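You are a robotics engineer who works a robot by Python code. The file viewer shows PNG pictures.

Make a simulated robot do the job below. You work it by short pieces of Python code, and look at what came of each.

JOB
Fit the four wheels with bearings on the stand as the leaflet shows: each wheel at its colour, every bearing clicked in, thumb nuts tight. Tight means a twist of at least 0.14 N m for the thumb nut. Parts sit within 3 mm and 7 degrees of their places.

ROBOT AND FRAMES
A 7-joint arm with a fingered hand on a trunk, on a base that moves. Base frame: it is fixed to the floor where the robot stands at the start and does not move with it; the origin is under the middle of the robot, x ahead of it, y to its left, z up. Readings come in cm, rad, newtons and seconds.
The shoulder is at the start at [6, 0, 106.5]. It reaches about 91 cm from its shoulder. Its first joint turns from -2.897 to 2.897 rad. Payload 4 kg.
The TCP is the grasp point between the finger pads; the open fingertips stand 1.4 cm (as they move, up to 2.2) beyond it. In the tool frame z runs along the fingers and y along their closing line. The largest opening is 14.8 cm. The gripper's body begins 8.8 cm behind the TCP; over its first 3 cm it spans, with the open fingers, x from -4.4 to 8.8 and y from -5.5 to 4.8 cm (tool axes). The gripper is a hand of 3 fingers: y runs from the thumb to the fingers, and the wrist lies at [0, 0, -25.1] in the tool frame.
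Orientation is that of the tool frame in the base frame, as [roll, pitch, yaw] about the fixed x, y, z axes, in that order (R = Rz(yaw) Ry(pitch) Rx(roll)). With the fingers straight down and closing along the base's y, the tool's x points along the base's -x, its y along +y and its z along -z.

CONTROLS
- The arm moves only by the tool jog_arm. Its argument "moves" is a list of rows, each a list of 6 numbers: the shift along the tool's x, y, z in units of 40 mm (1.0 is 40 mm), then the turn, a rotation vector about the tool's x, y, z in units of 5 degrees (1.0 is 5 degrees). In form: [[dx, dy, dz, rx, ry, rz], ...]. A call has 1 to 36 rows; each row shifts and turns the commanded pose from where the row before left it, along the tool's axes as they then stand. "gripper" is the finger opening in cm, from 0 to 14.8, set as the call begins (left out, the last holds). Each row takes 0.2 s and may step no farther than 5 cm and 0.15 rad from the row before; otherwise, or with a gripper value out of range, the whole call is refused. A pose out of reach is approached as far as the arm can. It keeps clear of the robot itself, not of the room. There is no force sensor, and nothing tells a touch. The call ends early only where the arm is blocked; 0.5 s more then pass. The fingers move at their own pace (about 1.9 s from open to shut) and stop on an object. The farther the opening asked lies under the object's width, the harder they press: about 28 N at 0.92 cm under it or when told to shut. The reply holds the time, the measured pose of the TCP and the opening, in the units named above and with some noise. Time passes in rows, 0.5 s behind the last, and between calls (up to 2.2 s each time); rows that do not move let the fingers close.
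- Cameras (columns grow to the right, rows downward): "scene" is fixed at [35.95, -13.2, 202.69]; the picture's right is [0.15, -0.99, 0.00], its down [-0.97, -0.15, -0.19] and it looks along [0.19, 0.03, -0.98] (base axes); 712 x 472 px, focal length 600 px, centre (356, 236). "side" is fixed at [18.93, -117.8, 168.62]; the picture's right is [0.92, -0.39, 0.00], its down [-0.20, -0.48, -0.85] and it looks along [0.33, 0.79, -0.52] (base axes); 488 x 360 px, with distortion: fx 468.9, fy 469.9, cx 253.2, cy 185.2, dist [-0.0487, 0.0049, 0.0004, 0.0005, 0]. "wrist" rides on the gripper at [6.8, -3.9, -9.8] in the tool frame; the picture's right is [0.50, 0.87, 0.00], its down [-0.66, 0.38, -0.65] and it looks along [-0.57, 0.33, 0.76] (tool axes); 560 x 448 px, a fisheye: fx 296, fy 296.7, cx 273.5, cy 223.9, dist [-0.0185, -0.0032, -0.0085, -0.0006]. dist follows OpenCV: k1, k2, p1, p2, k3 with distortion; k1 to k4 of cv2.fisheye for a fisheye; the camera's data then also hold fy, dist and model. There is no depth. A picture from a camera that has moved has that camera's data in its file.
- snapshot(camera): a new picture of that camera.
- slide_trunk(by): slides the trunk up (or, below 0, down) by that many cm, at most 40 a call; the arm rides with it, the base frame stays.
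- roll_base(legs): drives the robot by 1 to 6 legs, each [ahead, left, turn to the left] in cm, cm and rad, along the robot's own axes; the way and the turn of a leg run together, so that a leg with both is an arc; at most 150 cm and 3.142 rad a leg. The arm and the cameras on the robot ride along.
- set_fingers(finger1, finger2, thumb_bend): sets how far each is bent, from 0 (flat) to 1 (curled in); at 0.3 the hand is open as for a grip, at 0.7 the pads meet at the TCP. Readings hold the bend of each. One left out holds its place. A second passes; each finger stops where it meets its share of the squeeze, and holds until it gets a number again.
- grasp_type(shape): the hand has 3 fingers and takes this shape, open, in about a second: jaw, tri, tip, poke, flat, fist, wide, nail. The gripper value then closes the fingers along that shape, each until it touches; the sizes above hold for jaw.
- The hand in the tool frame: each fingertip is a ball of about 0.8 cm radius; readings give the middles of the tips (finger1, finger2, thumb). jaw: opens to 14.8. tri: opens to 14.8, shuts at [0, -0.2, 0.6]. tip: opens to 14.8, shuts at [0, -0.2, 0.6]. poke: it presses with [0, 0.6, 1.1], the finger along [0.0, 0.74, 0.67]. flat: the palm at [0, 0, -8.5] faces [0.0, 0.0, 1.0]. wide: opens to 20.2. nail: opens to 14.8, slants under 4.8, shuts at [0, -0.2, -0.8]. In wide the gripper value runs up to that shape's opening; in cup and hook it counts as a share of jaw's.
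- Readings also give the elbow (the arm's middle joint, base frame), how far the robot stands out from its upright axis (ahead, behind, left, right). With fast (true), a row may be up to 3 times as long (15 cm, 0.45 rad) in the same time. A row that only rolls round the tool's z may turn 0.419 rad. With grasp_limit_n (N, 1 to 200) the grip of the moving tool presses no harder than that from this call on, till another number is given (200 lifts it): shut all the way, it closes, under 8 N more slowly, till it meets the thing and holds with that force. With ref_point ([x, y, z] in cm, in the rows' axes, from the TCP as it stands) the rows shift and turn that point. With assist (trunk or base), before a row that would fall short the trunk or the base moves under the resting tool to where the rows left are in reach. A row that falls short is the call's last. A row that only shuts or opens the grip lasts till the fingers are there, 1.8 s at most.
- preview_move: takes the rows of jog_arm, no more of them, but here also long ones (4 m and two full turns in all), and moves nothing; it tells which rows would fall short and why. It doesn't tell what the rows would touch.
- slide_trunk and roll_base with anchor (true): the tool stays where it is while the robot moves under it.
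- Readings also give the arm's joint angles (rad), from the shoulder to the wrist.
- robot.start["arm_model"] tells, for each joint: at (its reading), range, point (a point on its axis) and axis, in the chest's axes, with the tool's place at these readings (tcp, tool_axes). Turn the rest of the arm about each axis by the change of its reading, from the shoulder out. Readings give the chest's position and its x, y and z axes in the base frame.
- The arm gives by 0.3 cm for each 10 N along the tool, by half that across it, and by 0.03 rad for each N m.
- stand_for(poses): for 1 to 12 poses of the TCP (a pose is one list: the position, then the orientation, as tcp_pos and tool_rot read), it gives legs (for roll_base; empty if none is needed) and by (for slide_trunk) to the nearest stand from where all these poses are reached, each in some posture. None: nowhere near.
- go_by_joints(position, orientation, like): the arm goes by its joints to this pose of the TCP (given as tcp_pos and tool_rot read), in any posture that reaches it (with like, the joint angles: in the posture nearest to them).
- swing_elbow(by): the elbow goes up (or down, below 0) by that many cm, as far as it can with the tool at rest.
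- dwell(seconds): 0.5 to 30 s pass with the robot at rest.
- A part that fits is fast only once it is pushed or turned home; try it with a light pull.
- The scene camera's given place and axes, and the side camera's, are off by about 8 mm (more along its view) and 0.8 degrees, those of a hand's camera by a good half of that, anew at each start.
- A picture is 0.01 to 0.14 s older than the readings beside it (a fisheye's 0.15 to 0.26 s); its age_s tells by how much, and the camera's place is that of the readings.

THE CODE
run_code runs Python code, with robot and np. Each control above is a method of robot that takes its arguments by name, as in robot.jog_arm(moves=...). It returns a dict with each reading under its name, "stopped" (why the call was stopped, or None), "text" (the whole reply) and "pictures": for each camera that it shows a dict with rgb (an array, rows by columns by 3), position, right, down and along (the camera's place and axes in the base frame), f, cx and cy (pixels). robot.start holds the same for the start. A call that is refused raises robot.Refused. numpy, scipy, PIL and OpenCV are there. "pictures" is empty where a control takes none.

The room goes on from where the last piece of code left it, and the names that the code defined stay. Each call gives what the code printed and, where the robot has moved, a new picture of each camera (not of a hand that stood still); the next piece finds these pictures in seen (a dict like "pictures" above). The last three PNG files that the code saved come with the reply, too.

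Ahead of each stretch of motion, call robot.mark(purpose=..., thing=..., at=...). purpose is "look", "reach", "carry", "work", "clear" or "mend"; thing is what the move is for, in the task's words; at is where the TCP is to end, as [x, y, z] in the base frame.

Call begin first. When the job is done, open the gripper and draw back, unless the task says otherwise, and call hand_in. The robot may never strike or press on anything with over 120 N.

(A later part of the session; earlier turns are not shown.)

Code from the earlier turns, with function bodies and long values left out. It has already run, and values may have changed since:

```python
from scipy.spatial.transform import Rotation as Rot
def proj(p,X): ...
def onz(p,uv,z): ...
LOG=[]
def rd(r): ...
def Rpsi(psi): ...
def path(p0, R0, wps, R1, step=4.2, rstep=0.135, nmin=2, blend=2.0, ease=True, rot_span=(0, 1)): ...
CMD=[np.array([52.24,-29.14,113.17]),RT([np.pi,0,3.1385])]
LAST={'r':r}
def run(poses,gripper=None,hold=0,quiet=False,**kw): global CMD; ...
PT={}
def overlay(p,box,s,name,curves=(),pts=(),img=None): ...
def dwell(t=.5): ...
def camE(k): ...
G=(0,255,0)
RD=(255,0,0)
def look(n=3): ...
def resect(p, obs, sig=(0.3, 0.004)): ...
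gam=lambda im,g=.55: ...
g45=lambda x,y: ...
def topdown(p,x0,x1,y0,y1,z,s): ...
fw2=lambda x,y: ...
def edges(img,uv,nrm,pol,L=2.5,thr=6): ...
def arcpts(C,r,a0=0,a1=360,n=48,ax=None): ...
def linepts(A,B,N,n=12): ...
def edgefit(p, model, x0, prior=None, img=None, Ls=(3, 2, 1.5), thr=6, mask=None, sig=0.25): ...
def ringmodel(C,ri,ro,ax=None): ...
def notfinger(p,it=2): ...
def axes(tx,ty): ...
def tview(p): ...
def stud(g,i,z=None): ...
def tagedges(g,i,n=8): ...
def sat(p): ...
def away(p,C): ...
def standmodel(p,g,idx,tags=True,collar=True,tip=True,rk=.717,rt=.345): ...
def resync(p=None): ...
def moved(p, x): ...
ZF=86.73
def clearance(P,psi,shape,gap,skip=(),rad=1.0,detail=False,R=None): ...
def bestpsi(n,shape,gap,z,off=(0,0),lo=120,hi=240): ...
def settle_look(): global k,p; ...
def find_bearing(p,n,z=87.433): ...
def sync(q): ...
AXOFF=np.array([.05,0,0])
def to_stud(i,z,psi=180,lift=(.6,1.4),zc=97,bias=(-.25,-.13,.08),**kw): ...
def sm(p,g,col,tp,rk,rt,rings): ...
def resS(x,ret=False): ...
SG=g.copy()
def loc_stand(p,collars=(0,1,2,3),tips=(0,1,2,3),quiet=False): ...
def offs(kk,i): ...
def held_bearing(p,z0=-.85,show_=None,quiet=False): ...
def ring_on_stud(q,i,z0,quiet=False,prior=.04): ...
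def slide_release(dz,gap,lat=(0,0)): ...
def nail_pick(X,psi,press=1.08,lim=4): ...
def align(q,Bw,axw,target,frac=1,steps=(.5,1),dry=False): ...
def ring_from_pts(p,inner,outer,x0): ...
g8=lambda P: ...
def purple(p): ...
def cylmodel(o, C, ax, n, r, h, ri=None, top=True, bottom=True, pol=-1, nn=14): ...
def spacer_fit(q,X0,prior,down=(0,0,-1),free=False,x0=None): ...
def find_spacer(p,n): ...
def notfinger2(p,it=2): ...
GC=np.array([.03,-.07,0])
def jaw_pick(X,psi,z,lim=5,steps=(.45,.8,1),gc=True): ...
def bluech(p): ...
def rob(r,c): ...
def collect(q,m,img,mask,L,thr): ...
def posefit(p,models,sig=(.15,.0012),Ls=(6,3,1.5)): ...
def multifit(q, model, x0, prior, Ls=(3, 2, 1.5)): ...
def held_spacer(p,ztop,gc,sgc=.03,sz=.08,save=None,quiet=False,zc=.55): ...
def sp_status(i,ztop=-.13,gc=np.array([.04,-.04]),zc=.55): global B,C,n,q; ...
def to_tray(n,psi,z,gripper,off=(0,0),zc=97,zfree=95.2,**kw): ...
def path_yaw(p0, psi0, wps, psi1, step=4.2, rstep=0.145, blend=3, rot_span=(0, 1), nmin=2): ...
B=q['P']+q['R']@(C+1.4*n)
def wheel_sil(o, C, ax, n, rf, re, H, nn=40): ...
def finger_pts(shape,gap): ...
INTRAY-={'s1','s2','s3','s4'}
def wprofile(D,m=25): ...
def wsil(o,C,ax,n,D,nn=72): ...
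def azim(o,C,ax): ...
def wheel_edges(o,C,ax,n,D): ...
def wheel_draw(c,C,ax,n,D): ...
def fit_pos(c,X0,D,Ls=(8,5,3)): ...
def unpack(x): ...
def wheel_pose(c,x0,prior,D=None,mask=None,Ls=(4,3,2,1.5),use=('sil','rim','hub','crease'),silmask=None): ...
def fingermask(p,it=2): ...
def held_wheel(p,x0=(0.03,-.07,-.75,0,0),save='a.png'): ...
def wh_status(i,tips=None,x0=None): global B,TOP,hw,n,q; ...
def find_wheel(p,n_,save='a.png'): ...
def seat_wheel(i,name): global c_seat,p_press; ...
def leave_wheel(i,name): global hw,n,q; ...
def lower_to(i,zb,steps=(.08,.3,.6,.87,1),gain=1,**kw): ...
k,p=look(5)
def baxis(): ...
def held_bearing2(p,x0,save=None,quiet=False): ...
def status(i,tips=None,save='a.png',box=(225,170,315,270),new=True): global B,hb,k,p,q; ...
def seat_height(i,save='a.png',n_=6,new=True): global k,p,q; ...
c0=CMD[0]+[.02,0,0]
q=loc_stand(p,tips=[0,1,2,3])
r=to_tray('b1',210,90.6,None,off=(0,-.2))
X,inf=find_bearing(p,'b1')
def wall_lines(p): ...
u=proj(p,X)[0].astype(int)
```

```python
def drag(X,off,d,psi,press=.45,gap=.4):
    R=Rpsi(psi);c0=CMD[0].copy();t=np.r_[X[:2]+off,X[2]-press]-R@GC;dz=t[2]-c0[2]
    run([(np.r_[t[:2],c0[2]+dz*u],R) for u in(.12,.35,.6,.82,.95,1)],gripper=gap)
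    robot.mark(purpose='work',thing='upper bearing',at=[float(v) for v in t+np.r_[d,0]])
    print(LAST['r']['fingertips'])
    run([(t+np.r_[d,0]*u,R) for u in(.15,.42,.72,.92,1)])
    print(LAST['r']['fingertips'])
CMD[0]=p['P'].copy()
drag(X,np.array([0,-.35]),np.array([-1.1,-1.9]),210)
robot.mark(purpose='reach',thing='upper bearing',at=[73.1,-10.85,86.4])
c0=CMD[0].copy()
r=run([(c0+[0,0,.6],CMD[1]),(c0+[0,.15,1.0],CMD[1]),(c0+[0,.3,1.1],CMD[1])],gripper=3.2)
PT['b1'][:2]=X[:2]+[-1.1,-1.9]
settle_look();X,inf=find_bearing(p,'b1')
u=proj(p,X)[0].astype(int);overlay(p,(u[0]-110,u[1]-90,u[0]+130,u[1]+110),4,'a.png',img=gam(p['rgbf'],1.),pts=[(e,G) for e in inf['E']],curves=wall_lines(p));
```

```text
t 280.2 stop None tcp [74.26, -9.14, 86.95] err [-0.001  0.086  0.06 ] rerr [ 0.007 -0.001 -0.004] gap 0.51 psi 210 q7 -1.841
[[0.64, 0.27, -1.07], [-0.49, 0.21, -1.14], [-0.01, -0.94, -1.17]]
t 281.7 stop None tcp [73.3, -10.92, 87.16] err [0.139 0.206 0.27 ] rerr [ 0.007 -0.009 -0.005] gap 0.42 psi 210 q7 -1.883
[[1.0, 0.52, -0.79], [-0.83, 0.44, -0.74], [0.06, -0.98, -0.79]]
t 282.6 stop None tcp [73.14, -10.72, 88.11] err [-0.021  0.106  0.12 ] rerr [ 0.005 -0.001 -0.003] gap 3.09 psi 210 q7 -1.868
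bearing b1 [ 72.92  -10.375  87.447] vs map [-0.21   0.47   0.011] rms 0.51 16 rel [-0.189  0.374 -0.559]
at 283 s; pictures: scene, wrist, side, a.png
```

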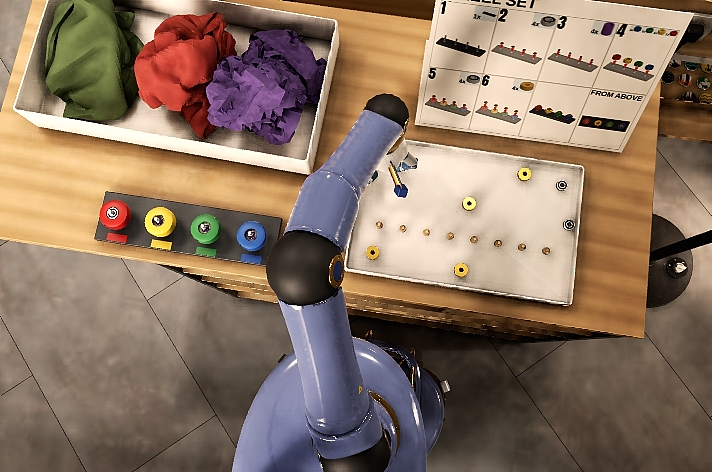

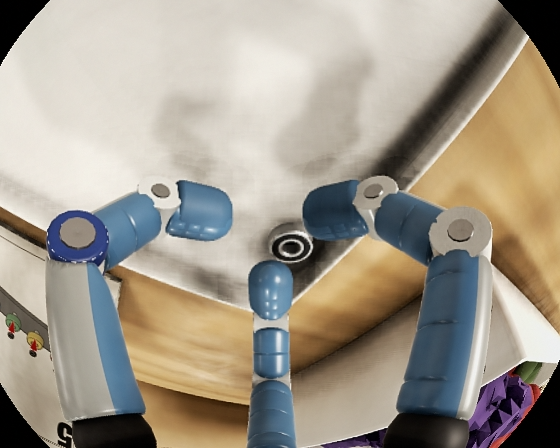

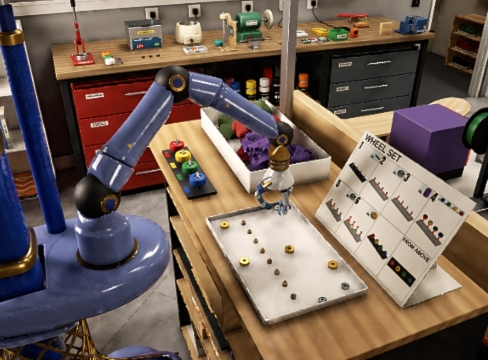

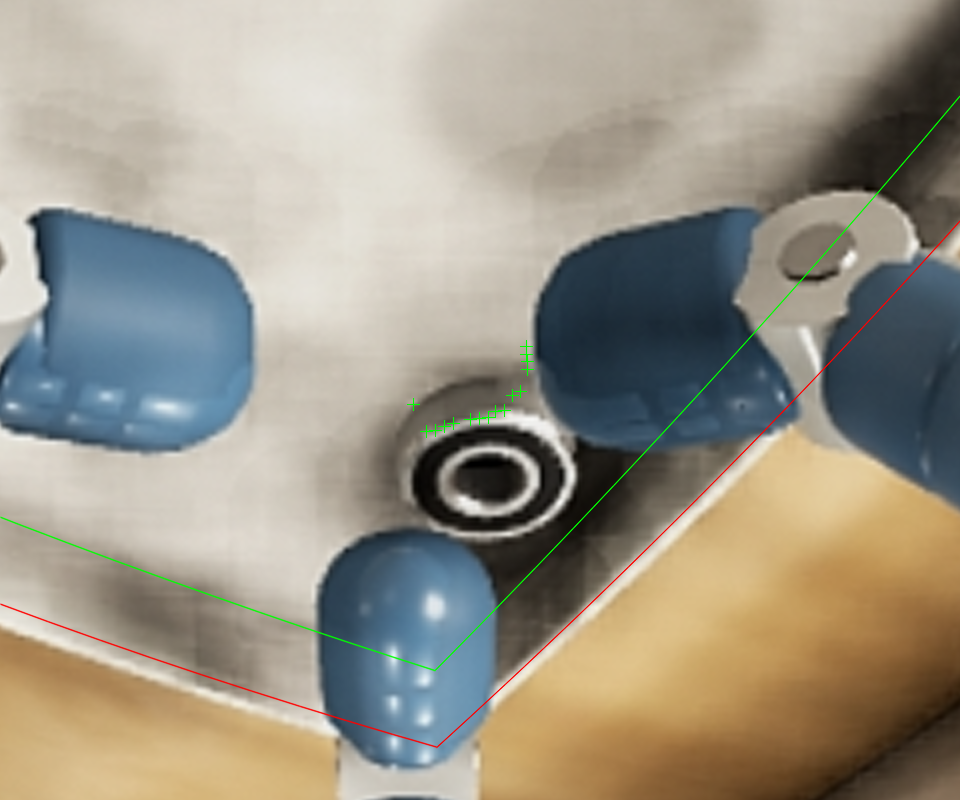

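```python
X0_=onz(p,np.array([proj(p,X)[0][0]*0+u[0]-110+490/4,u[1]-90+480/4]),87.433);print(X0_)
PT['b1'][:2]=np.ravel(X0_)[:2]
X,inf=find_bearing(p,'b1')
for d in LOG[-5:]: print(d['clock'],d['tcp_pos'],d['cmd'][0],d['finger_gap'],d['bend'],d['fingertips'])
```

```text
[[74.208 -8.941 87.433]]
bearing b1 [74.301 -8.926 87.339] vs map [ 0.093  0.014 -0.097] rms 0.15 96 rel [ 1.192  1.823 -0.667]
278.6 [74.14, -9.31, 90.53] [74.061 -9.318 90.6  ] 2.96 [0.67, 0.67, 0.55] [[1.95, 1.14, -0.9], [-1.9, 1.22, -0.8], [-0.06, -2.28, -0.79]]
280.2 [74.26, -9.14, 86.95] [74.261 -9.226 86.89 ] 0.51 [0.76, 0.76, 0.62] [[0.64, 0.27, -1.07], [-0.49, 0.21, -1.14], [-0.01, -0.94, -1.17]]
281.7 [73.3, -10.92, 87.16] [ 73.161 -11.126  86.89 ] 0.42 [0.73, 0.74, 0.62] [[1.0, 0.52, -0.79], [-0.83, 0.44, -0.74], [0.06, -0.98, -0.79]]
282.6 [73.14, -10.72, 88.11] [ 73.161 -10.826  87.99 ] 3.09 [0.66, 0.66, 0.54] [[1.98, 1.2, -0.74], [-2.13, 1.21, -0.8], [-0.01, -2.37, -0.79]]
283.1 [73.15, -10.73, 88.11] [ 73.161 -10.826  87.99 ] 3.1 [0.66, 0.66, 0.54] [[1.98, 1.2, -0.74], [-2.13, 1.21, -0.8], [-0.01, -2.37, -0.79]]
at 283 s; pictures: none, as the robot has not moved
```

```python
Xb1=np.array([74.27,-8.93,87.39]);PT['b1']=Xb1.copy()
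CMD[0]=(CMD[0]+p['P'])/2
t=np.r_[Xb1[:2]+[0,-.6],90.0]-Rpsi(210)@GC
robot.mark(purpose='mend',thing='upper bearing',at=[float(t[0]),float(t[1]),88.1])
run([(CMD[0]+(t-CMD[0])*np.array(u),CMD[1]) for u in((.15,.15,.4),(.6,.6,.85),(1,1,1))])
def setf(b1,b2=None,b3=None):
    r=robot.set_fingers(finger1=b1,finger2=b1 if b2 is None else b2,thumb_bend=b1 if b3 is None else b3)
    d=rd(r);d['cmd']=(CMD[0].copy(),CMD[1].copy());LOG.append(d);LAST['r']=r;print(r['clock'],r['shape'],r['finger_gap'],r['bend'],r['fingertips'],r['tcp_pos']);return r
setf(.612)
settle_look();X,inf=find_bearing(p,'b1');print(LAST['r']['fingertips'])
u=proj(p,X)[0].astype(int);overlay(p,(u[0]-110,u[1]-90,u[0]+130,u[1]+110),4,'a.png',img=gam(p['rgbf'],1.),pts=[(e,G) for e in inf['E']],curves=wall_lines(p));
```

```text
t 284.1 stop None tcp [74.29, -9.37, 89.98] err [-0.01  0.09 -0.02] rerr [ 0.005 -0.001 -0.003] gap 3.1 psi 210 q7 -1.815
285.3 fingers 1.48 [0.66, 0.66, 0.62] [[1.56, 0.85, 0.08], [-1.62, 0.89, 0.12], [0.03, -1.55, -0.39]] [74.28, -9.39, 89.98]
bearing b1 [74.28  -8.861 87.333] vs map [ 0.01   0.069 -0.057] rms 0.11 89 rel [-0.077  0.443 -2.652]
[[2.18, 1.17, 0.48], [-2.12, 1.18, 0.5], [-0.08, -1.82, 0.06]]
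at 286 s; pictures: scene, wrist, side, a.png
```

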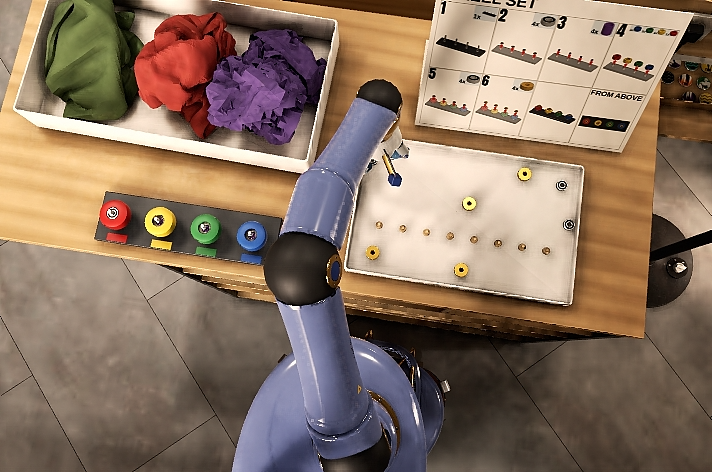

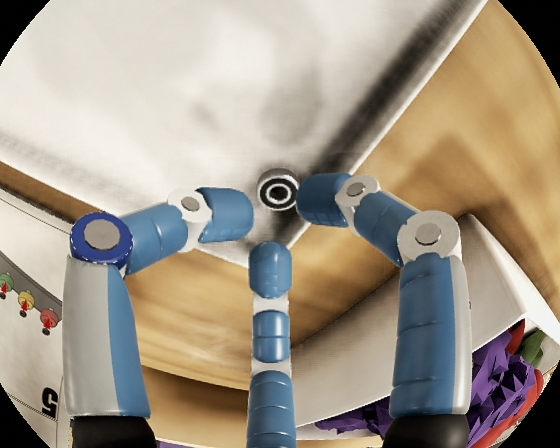

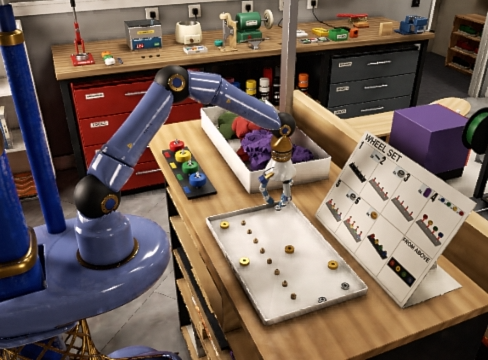

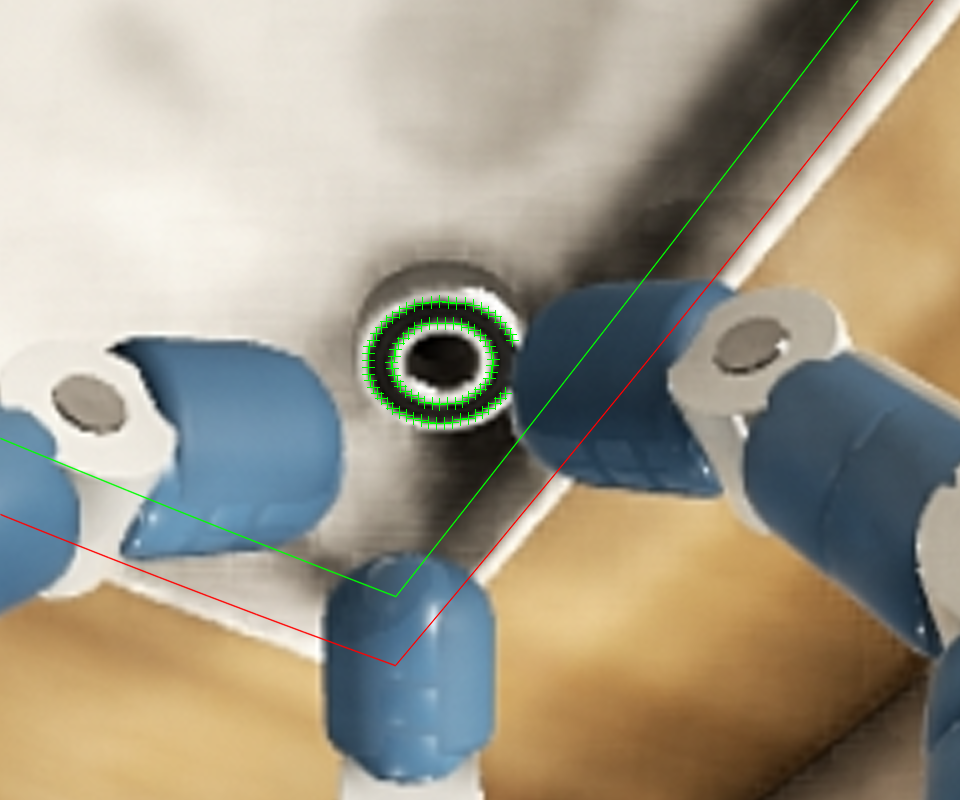

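```python
CMD[0]=(CMD[0]+p['P'])/2
t=np.r_[X[:2]+[0,-.62],88.0]-Rpsi(210)@GC
run([(np.r_[t[:2],CMD[0][2]+(t[2]-CMD[0][2])*u],CMD[1]) for u in(.3,.7,.92,1)])
settle_look();X,inf=find_bearing(p,'b1');print(LAST['r']['fingertips'],LAST['r']['bend'])
tw=p['P']+np.array(LAST['r']['fingertips'])@p['R'].T;print(tw-X)
u=proj(p,X)[0].astype(int);overlay(p,(u[0]-80,u[1]-70,u[0]+90,u[1]+80),6,'a.png',img=gam(p['rgbf'],.8),pts=[(e,G) for e in inf['E']],curves=wall_lines(p));
```

```text
t 287.1 stop None tcp [74.38, -9.57, 88.0] err [ 0.07  -0.159  0.   ] rerr [ 0.007 -0.003 -0.003] gap 2.71 psi 210 q7 -1.843
bearing b1 [74.314 -8.948 87.367] vs map [ 0.044 -0.018 -0.023] rms 0.14 96 rel [-0.102  0.6   -0.665]
[[2.08, 1.24, 0.68], [-2.2, 1.25, 0.6], [0.04, -2.4, 0.62]] [0.61, 0.61, 0.61]
[[-1.971  0.652 -0.014]
 [ 2.308  0.645  0.077]
 [ 0.054 -2.996  0.032]]
at 288 s; pictures: scene, wrist, side, a.png
```

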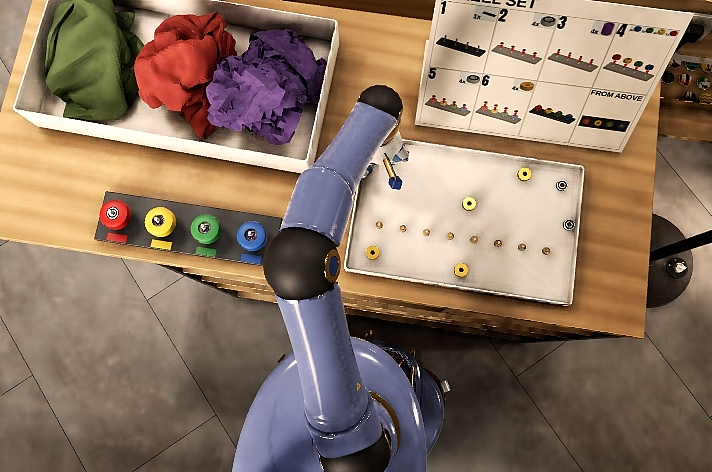

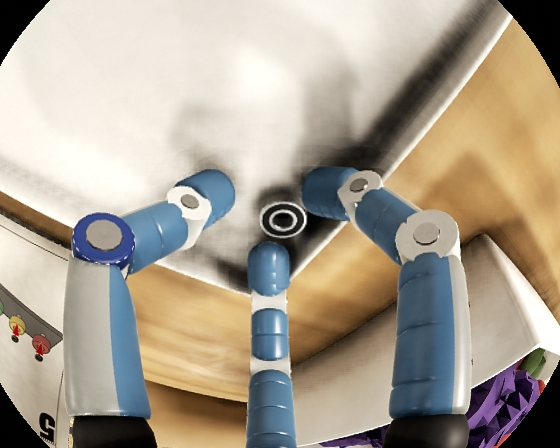

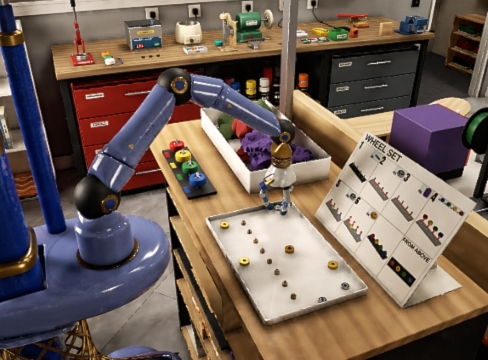

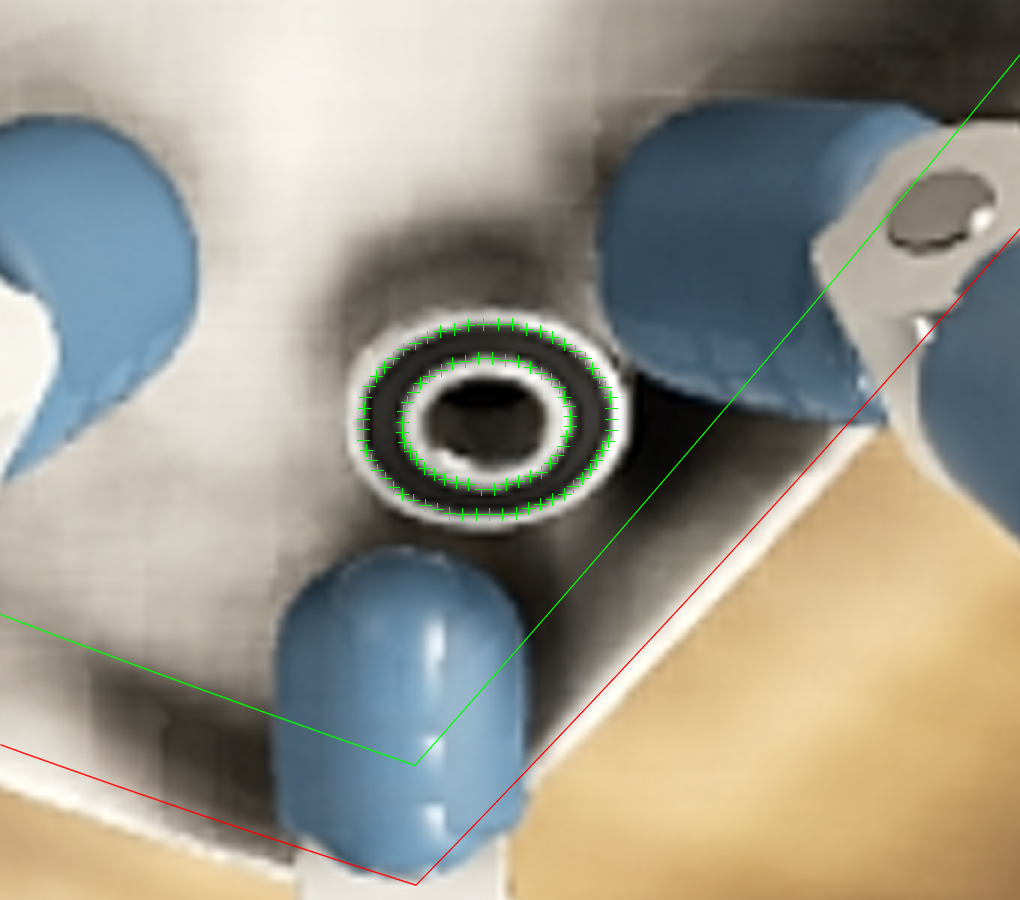

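```python
r=setf(.645,.645,.612)
c0=CMD[0].copy();d=np.array([-1.15,-1.6,0])
robot.mark(purpose='work',thing='upper bearing',at=[float(v) for v in c0+d])
run([(c0+d*u,CMD[1]) for u in(.15,.42,.72,.92,1)])
PT['b1'][:2]=X[:2]+d[:2]+[0,-.2]
settle_look();X,inf=find_bearing(p,'b1');print(LAST['r']['fingertips'],LAST['r']['bend'])
tw=p['P']+np.array(LAST['r']['fingertips'])@p['R'].T;print(tw-X)
u=proj(p,X)[0].astype(int);overlay(p,(u[0]-80,u[1]-70,u[0]+90,u[1]+80),6,'a.png',img=gam(p['rgbf'],.8),pts=[(e,G) for e in inf['E']],curves=wall_lines(p));
```

```text
288.8 fingers 2.15 [0.67, 0.63, 0.61] [[1.29, 0.92, 0.37], [-1.85, 1.0, 0.55], [-0.02, -2.41, 0.54]] [74.33, -9.49, 88.03]
t 290.3 stop None tcp [73.41, -11.0, 88.09] err [0.25  0.011 0.09 ] rerr [ 0.005 -0.003 -0.003] gap 2.55 psi 210 q7 -1.878
bearing b1 [ 72.902 -10.88   87.363] vs map [-0.262 -0.132 -0.027] rms 0.11 96 rel [-0.209  0.051 -0.593]
[[1.69, 0.91, 0.59], [-1.63, 0.9, 0.6], [0.01, -2.58, 0.59]] [0.64, 0.65, 0.6]
[[-1.478  0.868  0.01 ]
 [ 1.842  0.847 -0.002]
 [ 0.19  -2.628 -0.013]]
at 291 s; pictures: scene, wrist, side, a.png
```

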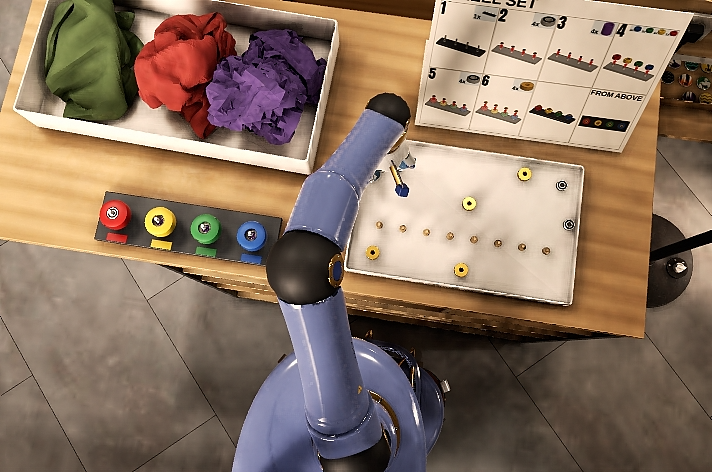

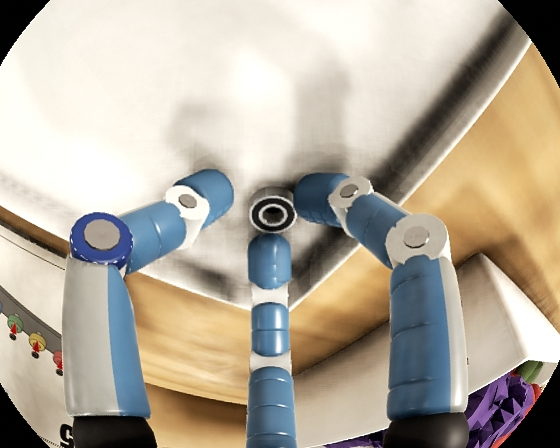

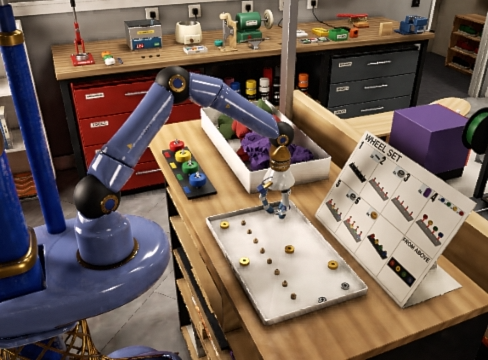

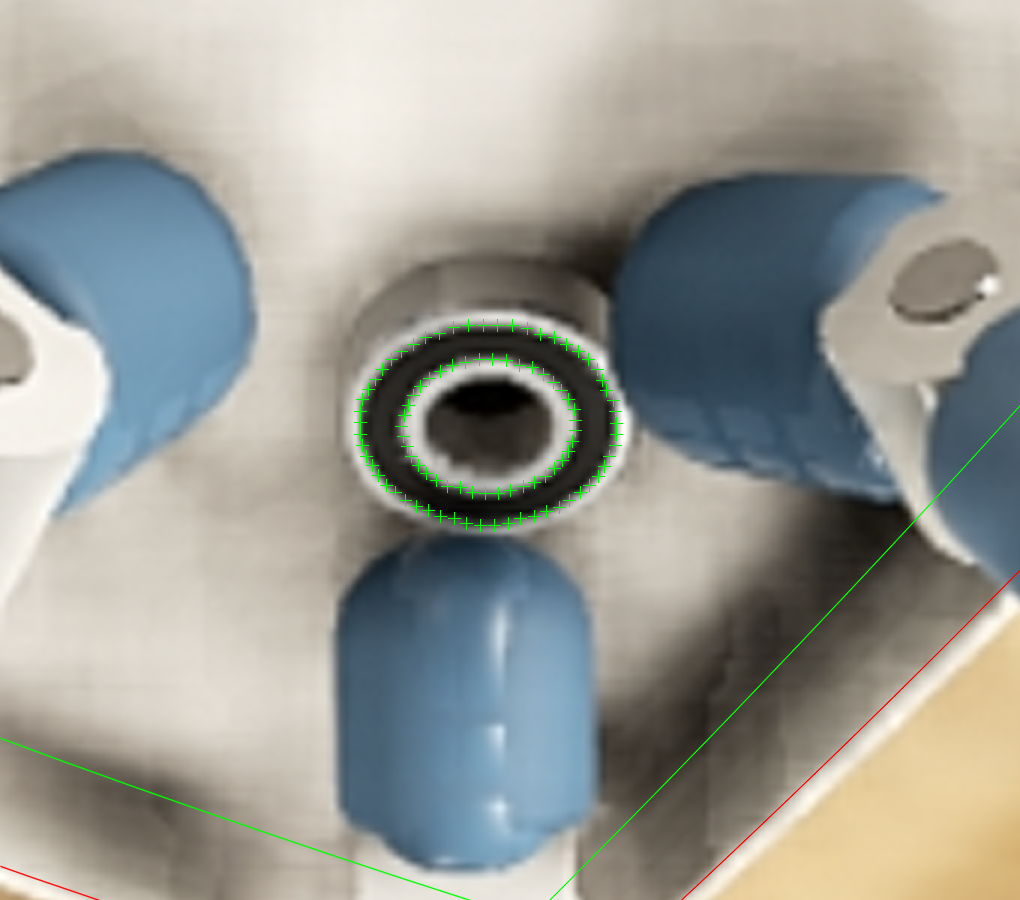

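```python
PT['b1']=X.copy()
robot.mark(purpose='reach',thing='upper bearing',at=[float(X[0]),float(X[1]),86.4])
c0=CMD[0].copy();dd=np.r_[(X-p['P'])[:2],0]
run([(c0+dd*.5+[0,0,.6],CMD[1]),(c0+dd+[0,0,.9],CMD[1])],gripper=3.2,hold=2)
r=dwell();print(r['shape'],r['finger_gap'],r['fingertips'])
k,p=look();X,inf=find_bearing(p,'b1');print(clearance([*X[:2],86.35],210,'nail',3.2,('b1',),rad=.85,detail=True)[:2])
```

```text
t 291.9 stop None tcp [72.94, -11.08, 88.73] err [-0.011 -0.12  -0.17 ] rerr [ 0.007 -0.001 -0.003] gap 3.21 psi 210 q7 -1.873
nail 3.21 [[2.12, 1.19, -0.85], [-2.13, 1.23, -0.83], [0.04, -2.44, -0.84]]
bearing b1 [ 73.233 -11.227  87.358] vs map [ 0.331 -0.347 -0.005] rms 0.13 96 rel [ 0.356 -0.2   -1.407]
[(np.float64(0.41), 'wallB'), (np.float64(0.72), 'wallL')]
at 292 s; pictures: scene, wrist, side
```

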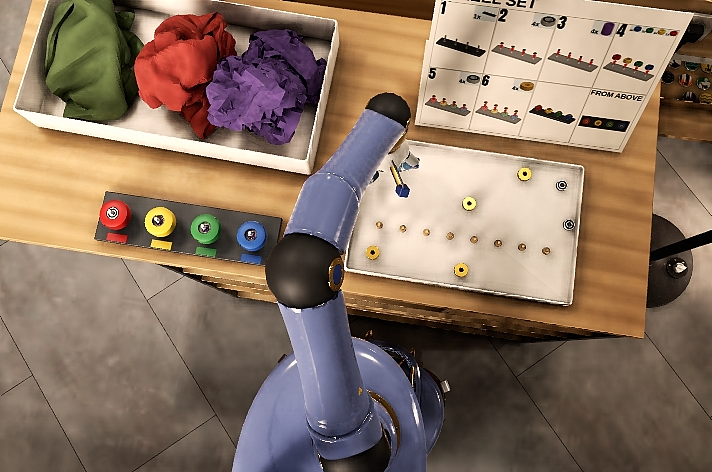

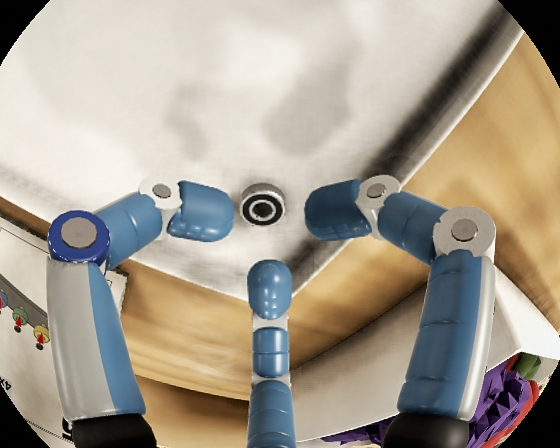

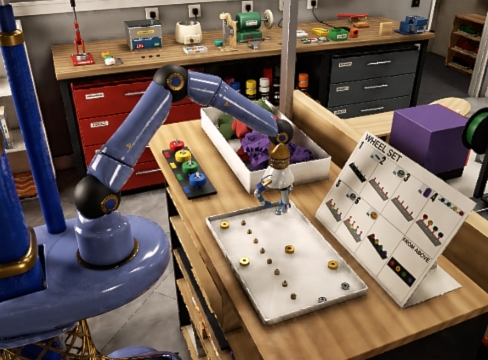

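```python
CMD[0]=(CMD[0]+p['P'])/2;CMD[1]=Rot.from_rotvec([.005,-.001,-.002]).as_matrix()@CMD[1]
r=nail_pick(X,210,press=1.15)
k,p=look();hb,inf=held_bearing2(p,[.03,-.07,-.95,0,0,0])
assert 1.7<r['finger_gap']<2.3
INTRAY.discard('b1')
robot.mark(purpose='carry',thing='upper bearing',at=[float(v) for v in stud(SG,2,92.2)])
r=to_stud(2,94.2,bias=(0,0,0))
dwell();status(2)
```

```text
t 293.4 stop None tcp [73.32, -11.12, 86.46] err [0.087 0.107 0.252] rerr [-0.001 -0.004  0.004] gap 3.26 psi 210 q7 -1.887
t 294.1 stop None tcp [73.38, -11.3, 86.39] err [ 0.147 -0.073  0.182] rerr [-0.003 -0.004  0.004] gap 2.37 psi 210 q7 -1.887
gap 2.01
held [ 0.017 -0.008 -0.865  0.     0.008 -0.001] sd [0.036 0.021 0.043 0.009 0.009 0.002] rms 0.12 77 75
t 298.5 stop None tcp [54.74, 29.55, 94.12] err [-0.027  0.178 -0.08 ] rerr [-0.002  0.006  0.004] gap 1.76 psi 180 q7 -0.452
pose fix [ 0.006 -0.123  0.078 -0.    -0.     0.   ] sd [0.009 0.009 0.012] n 193 rms 0.11
held [ 0.146 -0.116 -0.754  0.121 -0.211  0.01 ] sd [0.049 0.027 0.061 0.012 0.017 0.003] rms 0.21 67 60
P [54.673 29.434 94.191] P-CMD [-0.095  0.062 -0.009] bottom off [-0.203 -0.096  0.857] top off [-0.276  0.034  1.458] axis [ 0.119 -0.209 -0.971]
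at 299 s; pictures: scene, wrist, side, a.png
```

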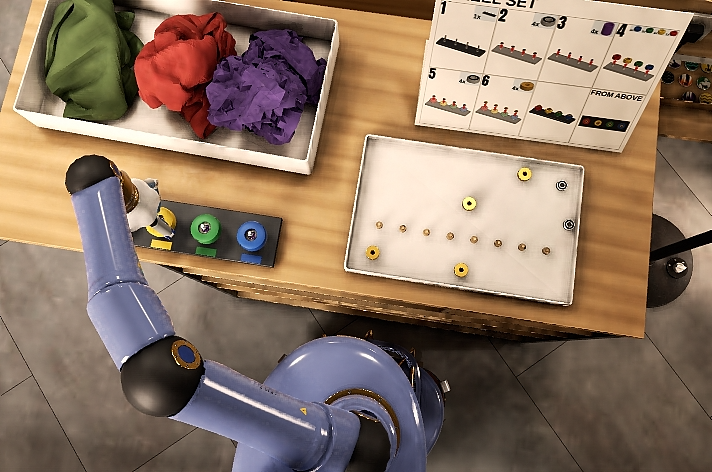

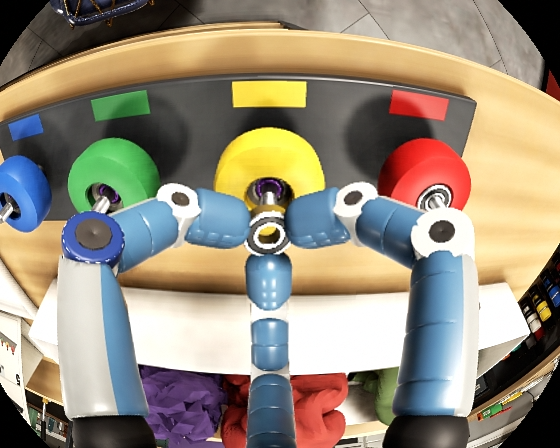

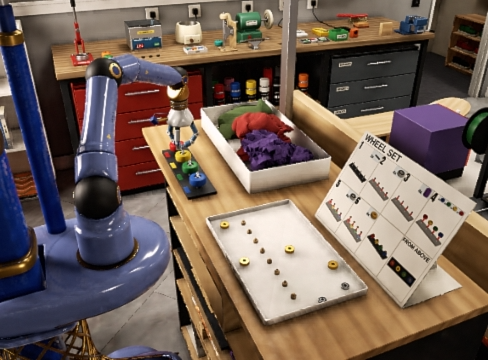

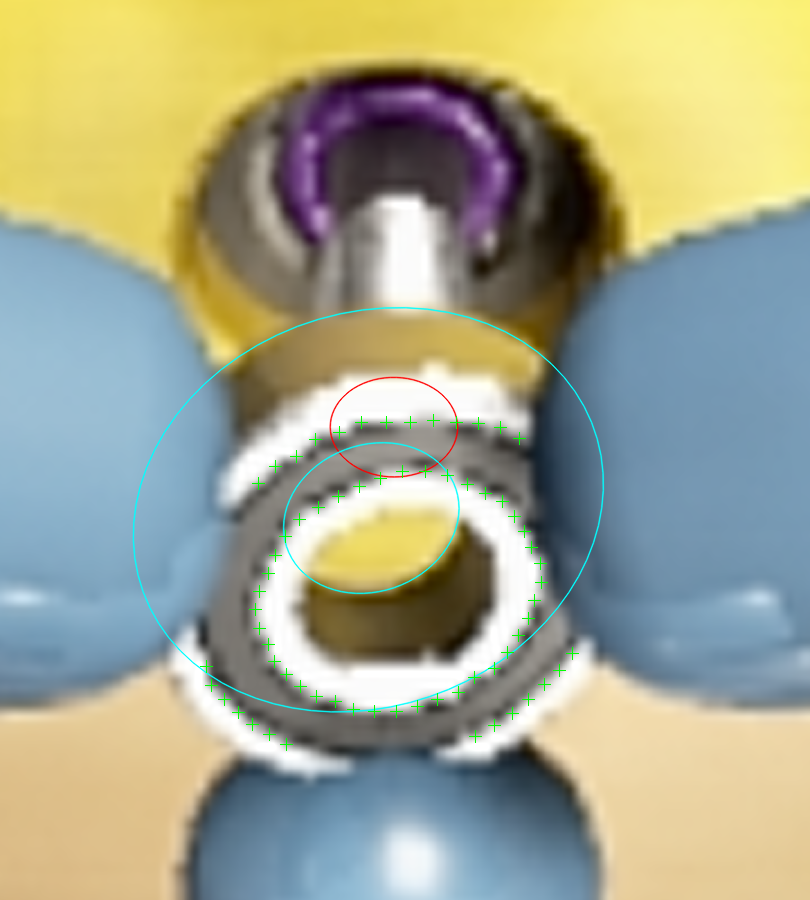

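```python
CMD[0]=q['P'].copy()
tgt=stud(SG,2,SG[6])+AXOFF+[0,0,.22]
t_=align(q,B,baxis(),tgt,frac=.9,dry=True);print(t_)
assert 'every row' in t_
r=align(q,B,baxis(),tgt,frac=.9,steps=(.3,.7,1))
dwell();status(2)
```

```text
every row is in reach
fingertips at the last pose, as now bent (base frame): [[54.2, 30.6, 90.7], [56.6, 29.2, 90.2], [54.2, 27.9, 90.1]]
t 300.1 stop None tcp [54.82, 29.46, 93.65] err [-0.04  -0.096  0.074] rerr [-0.002  0.002  0.006] gap 1.82 psi 181 q7 -0.642
pose fix [-0.003 -0.028 -0.024  0.001 -0.    -0.001] sd [0.008 0.01  0.011] n 167 rms 0.14
held [ 0.161 -0.097 -0.735  0.103 -0.171 -0.002] sd [0.043 0.023 0.053 0.01  0.015 0.003] rms 0.14 67 63
P [54.836 29.46  93.583] P-CMD [-0.024 -0.097  0.006] bottom off [-0.046 -0.046  0.213] top off [-0.038 -0.054  0.833] axis [-0.014  0.012 -1.   ]
at 301 s; pictures: scene, wrist, side, a.png
```

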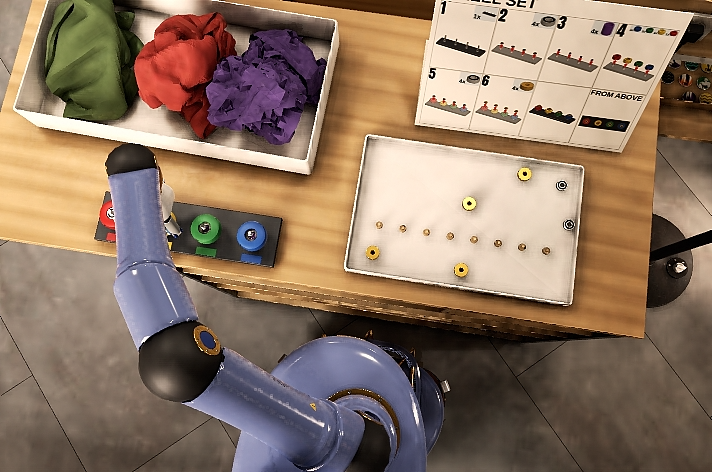

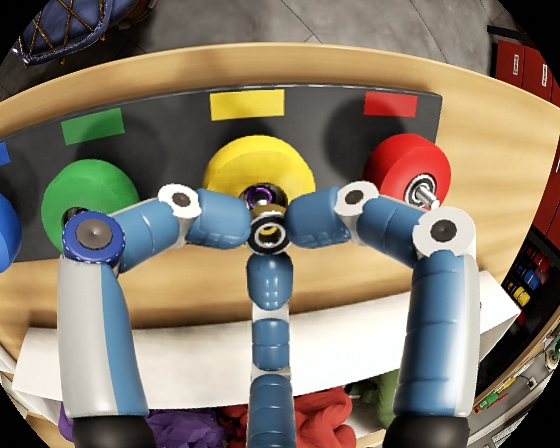

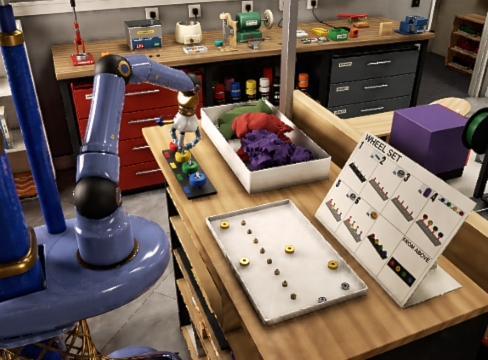

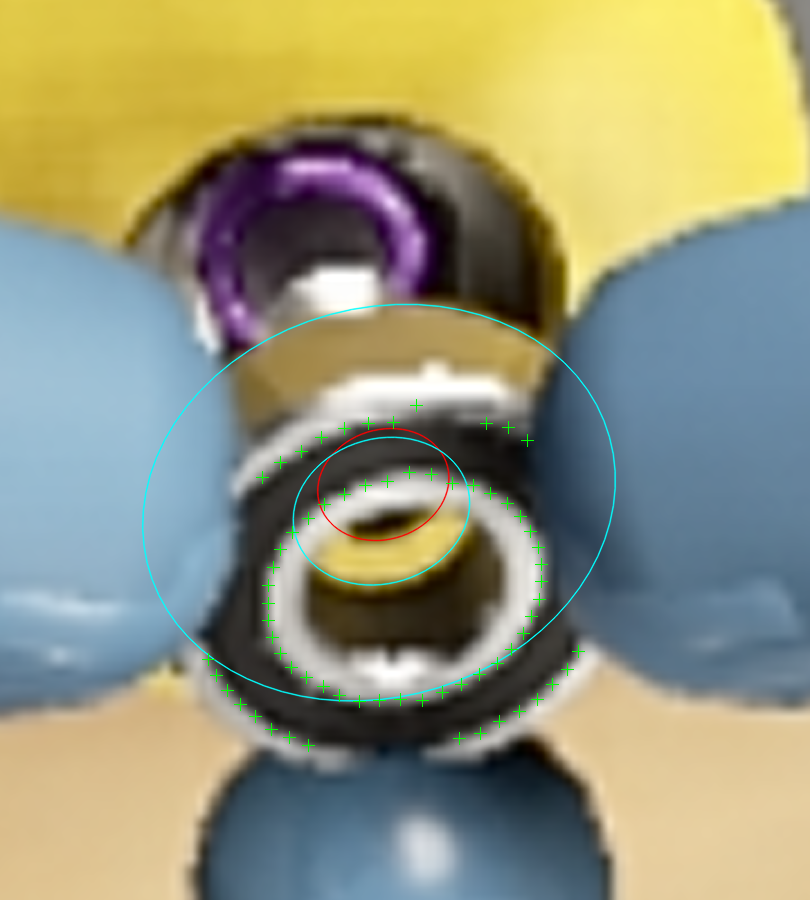

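```python
c0=CMD[0]+[.02,.02,0]
run([(c0-[0,0,d_],CMD[1]) for d_ in(.2,.45,.8,1.15)])
dwell();status(2)
```

```text
t 301.8 stop None tcp [54.97, 29.55, 92.29] err [ 0.09  -0.026 -0.136] rerr [-0.005  0.002  0.005] gap 1.78 psi 181 q7 -0.653
pose fix [-0.018 -0.092  0.001  0.001 -0.    -0.001] sd [0.007 0.009 0.011] n 154 rms 0.13
held [ 0.165 -0.092 -0.738  0.102 -0.143 -0.003] sd [0.043 0.024 0.053 0.01  0.014 0.003] rms 0.16 70 68
P [54.94  29.49  92.321] P-CMD [ 0.06  -0.087 -0.106] bottom off [ 0.043 -0.002 -1.044] top off [ 0.067 -0.018 -0.425] axis [-0.038  0.026 -0.999]
at 302 s; pictures: scene, wrist, side, a.png
```

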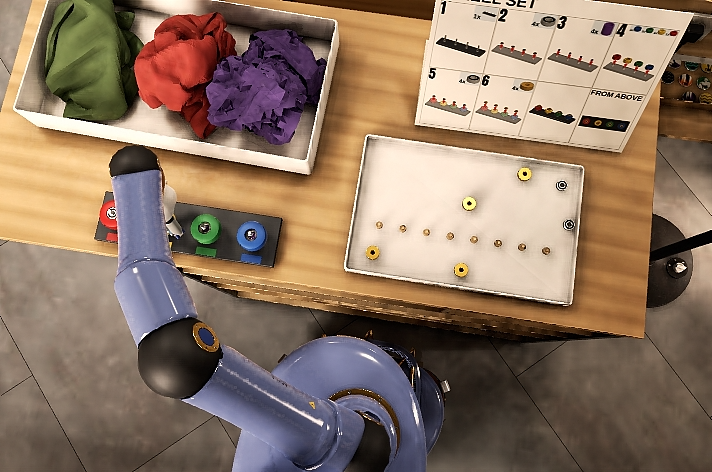

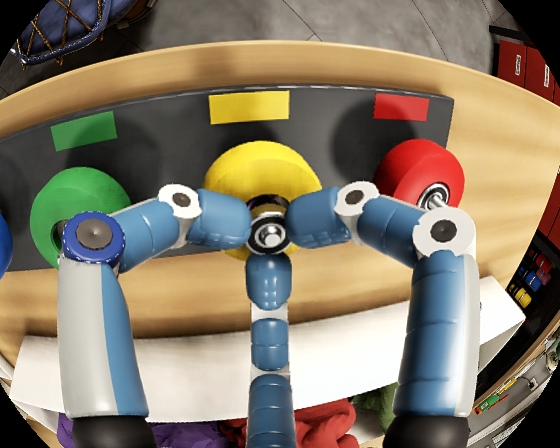

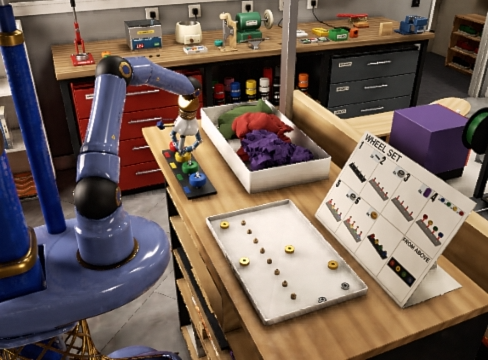

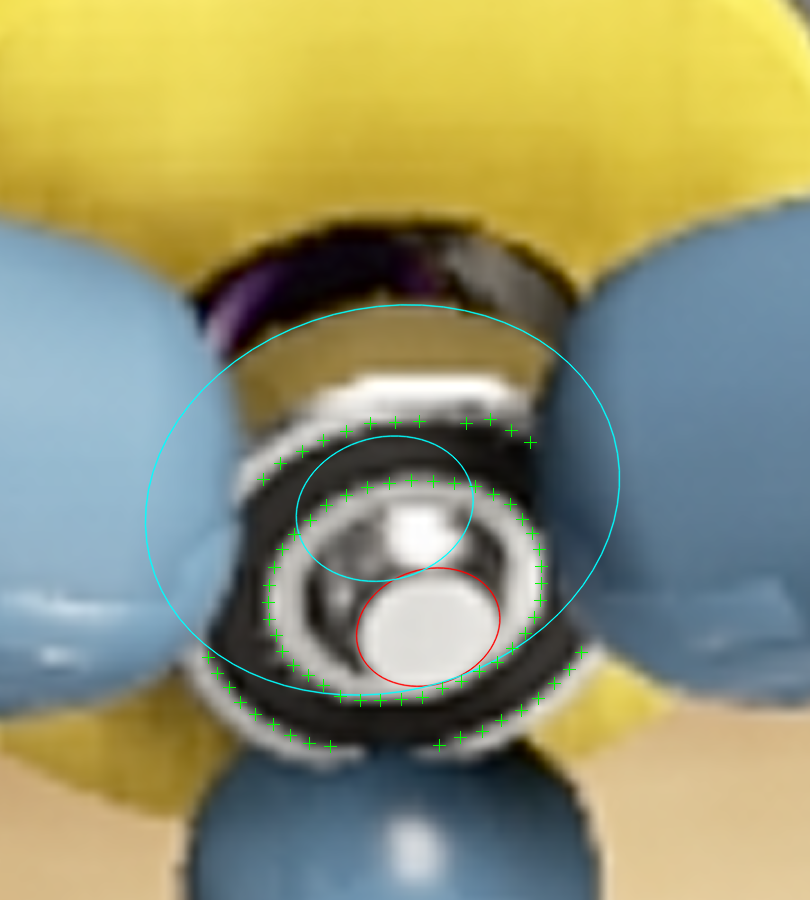

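```python
def drop_and_press(i,depth=90.4):
    global q
    CMD[0]=(CMD[0]+q['P'])/2
    S1=stud(SG,i,92.4)+AXOFF+[.06,.03,0]
    robot.mark(purpose='work',thing='upper bearing',at=[float(v) for v in stud(SG,i,91.5)])
    run([],gripper=2.7,hold=1,grasp_limit_n=20)
    run(path(*CMD,[S1],Rpsi(180),nmin=3))
    x0,W=seat_height(i,save='b.png')
    assert x0[2]-W[2]<.35
    press(i,depth)
def press(i,depth=90.4):
    S1=stud(SG,i,92.4)+AXOFF+[.06,.03,0]
    c0=CMD[0]+np.r_[(S1-q['P'])[:2]*.8,0];zo=(CMD[0][2]-q['P'][2])*.5
    run([(np.r_[c0[:2],z_+zo],CMD[1]) for z_ in(92.4,92.35,92.3,92.2,91.9,91.45,90.95,depth)],gripper=1.1)
    print(LAST['r']['fingertips'])
    robot.mark(purpose='clear',thing='upper bearing',at=[float(v) for v in stud(SG,i,95.2)])
    run([(np.r_[c0[:2],z_],CMD[1]) for z_ in(91.6,92.3,92.6)],gripper=3.0)
    dwell();return seat_height(i)
drop_and_press(2)
```

```text
t 303.3 stop None tcp [54.99, 29.56, 92.3] err [ 0.08   0.027 -0.073] rerr [-0.005  0.002  0.005] gap 2.57 psi 181 q7 -0.653
t 304.3 stop None tcp [54.88, 29.38, 92.46] err [ 0.053 -0.022  0.06 ] rerr [0.001 0.006 0.005] gap 2.59 psi 180 q7 -0.475
P [54.901 29.413 92.283] P-CMD [ 0.073  0.011 -0.117] wheel [ 0.045  0.069 91.876] [-0.011  0.011] [44, 13] bearing [ 0.043  0.07  92.087] n 74 72 proud 0.211
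t 307.0 stop None tcp [54.8, 29.35, 91.42] err [ 0.031 -0.043  0.961] rerr [0.006 0.001 0.005] gap 1.49 psi 180 q7 -0.48
[[0.93, 0.55, -1.31], [-0.85, 0.5, -1.15], [0.0, -0.95, -1.14]]
t 308.0 stop None tcp [54.86, 29.27, 92.56] err [ 0.091 -0.123 -0.04 ] rerr [0.001 0.006 0.006] gap 2.9 psi 180 q7 -0.469
P [54.85  29.195 92.532] P-CMD [ 0.081 -0.199 -0.068] wheel [ 0.057  0.001 91.909] [0.002 0.013] [49, 12] bearing [ 0.05   0.007 92.01 ] n 74 70 proud 0.101
at 309 s; pictures: scene, wrist, side, b.png, a.png
```

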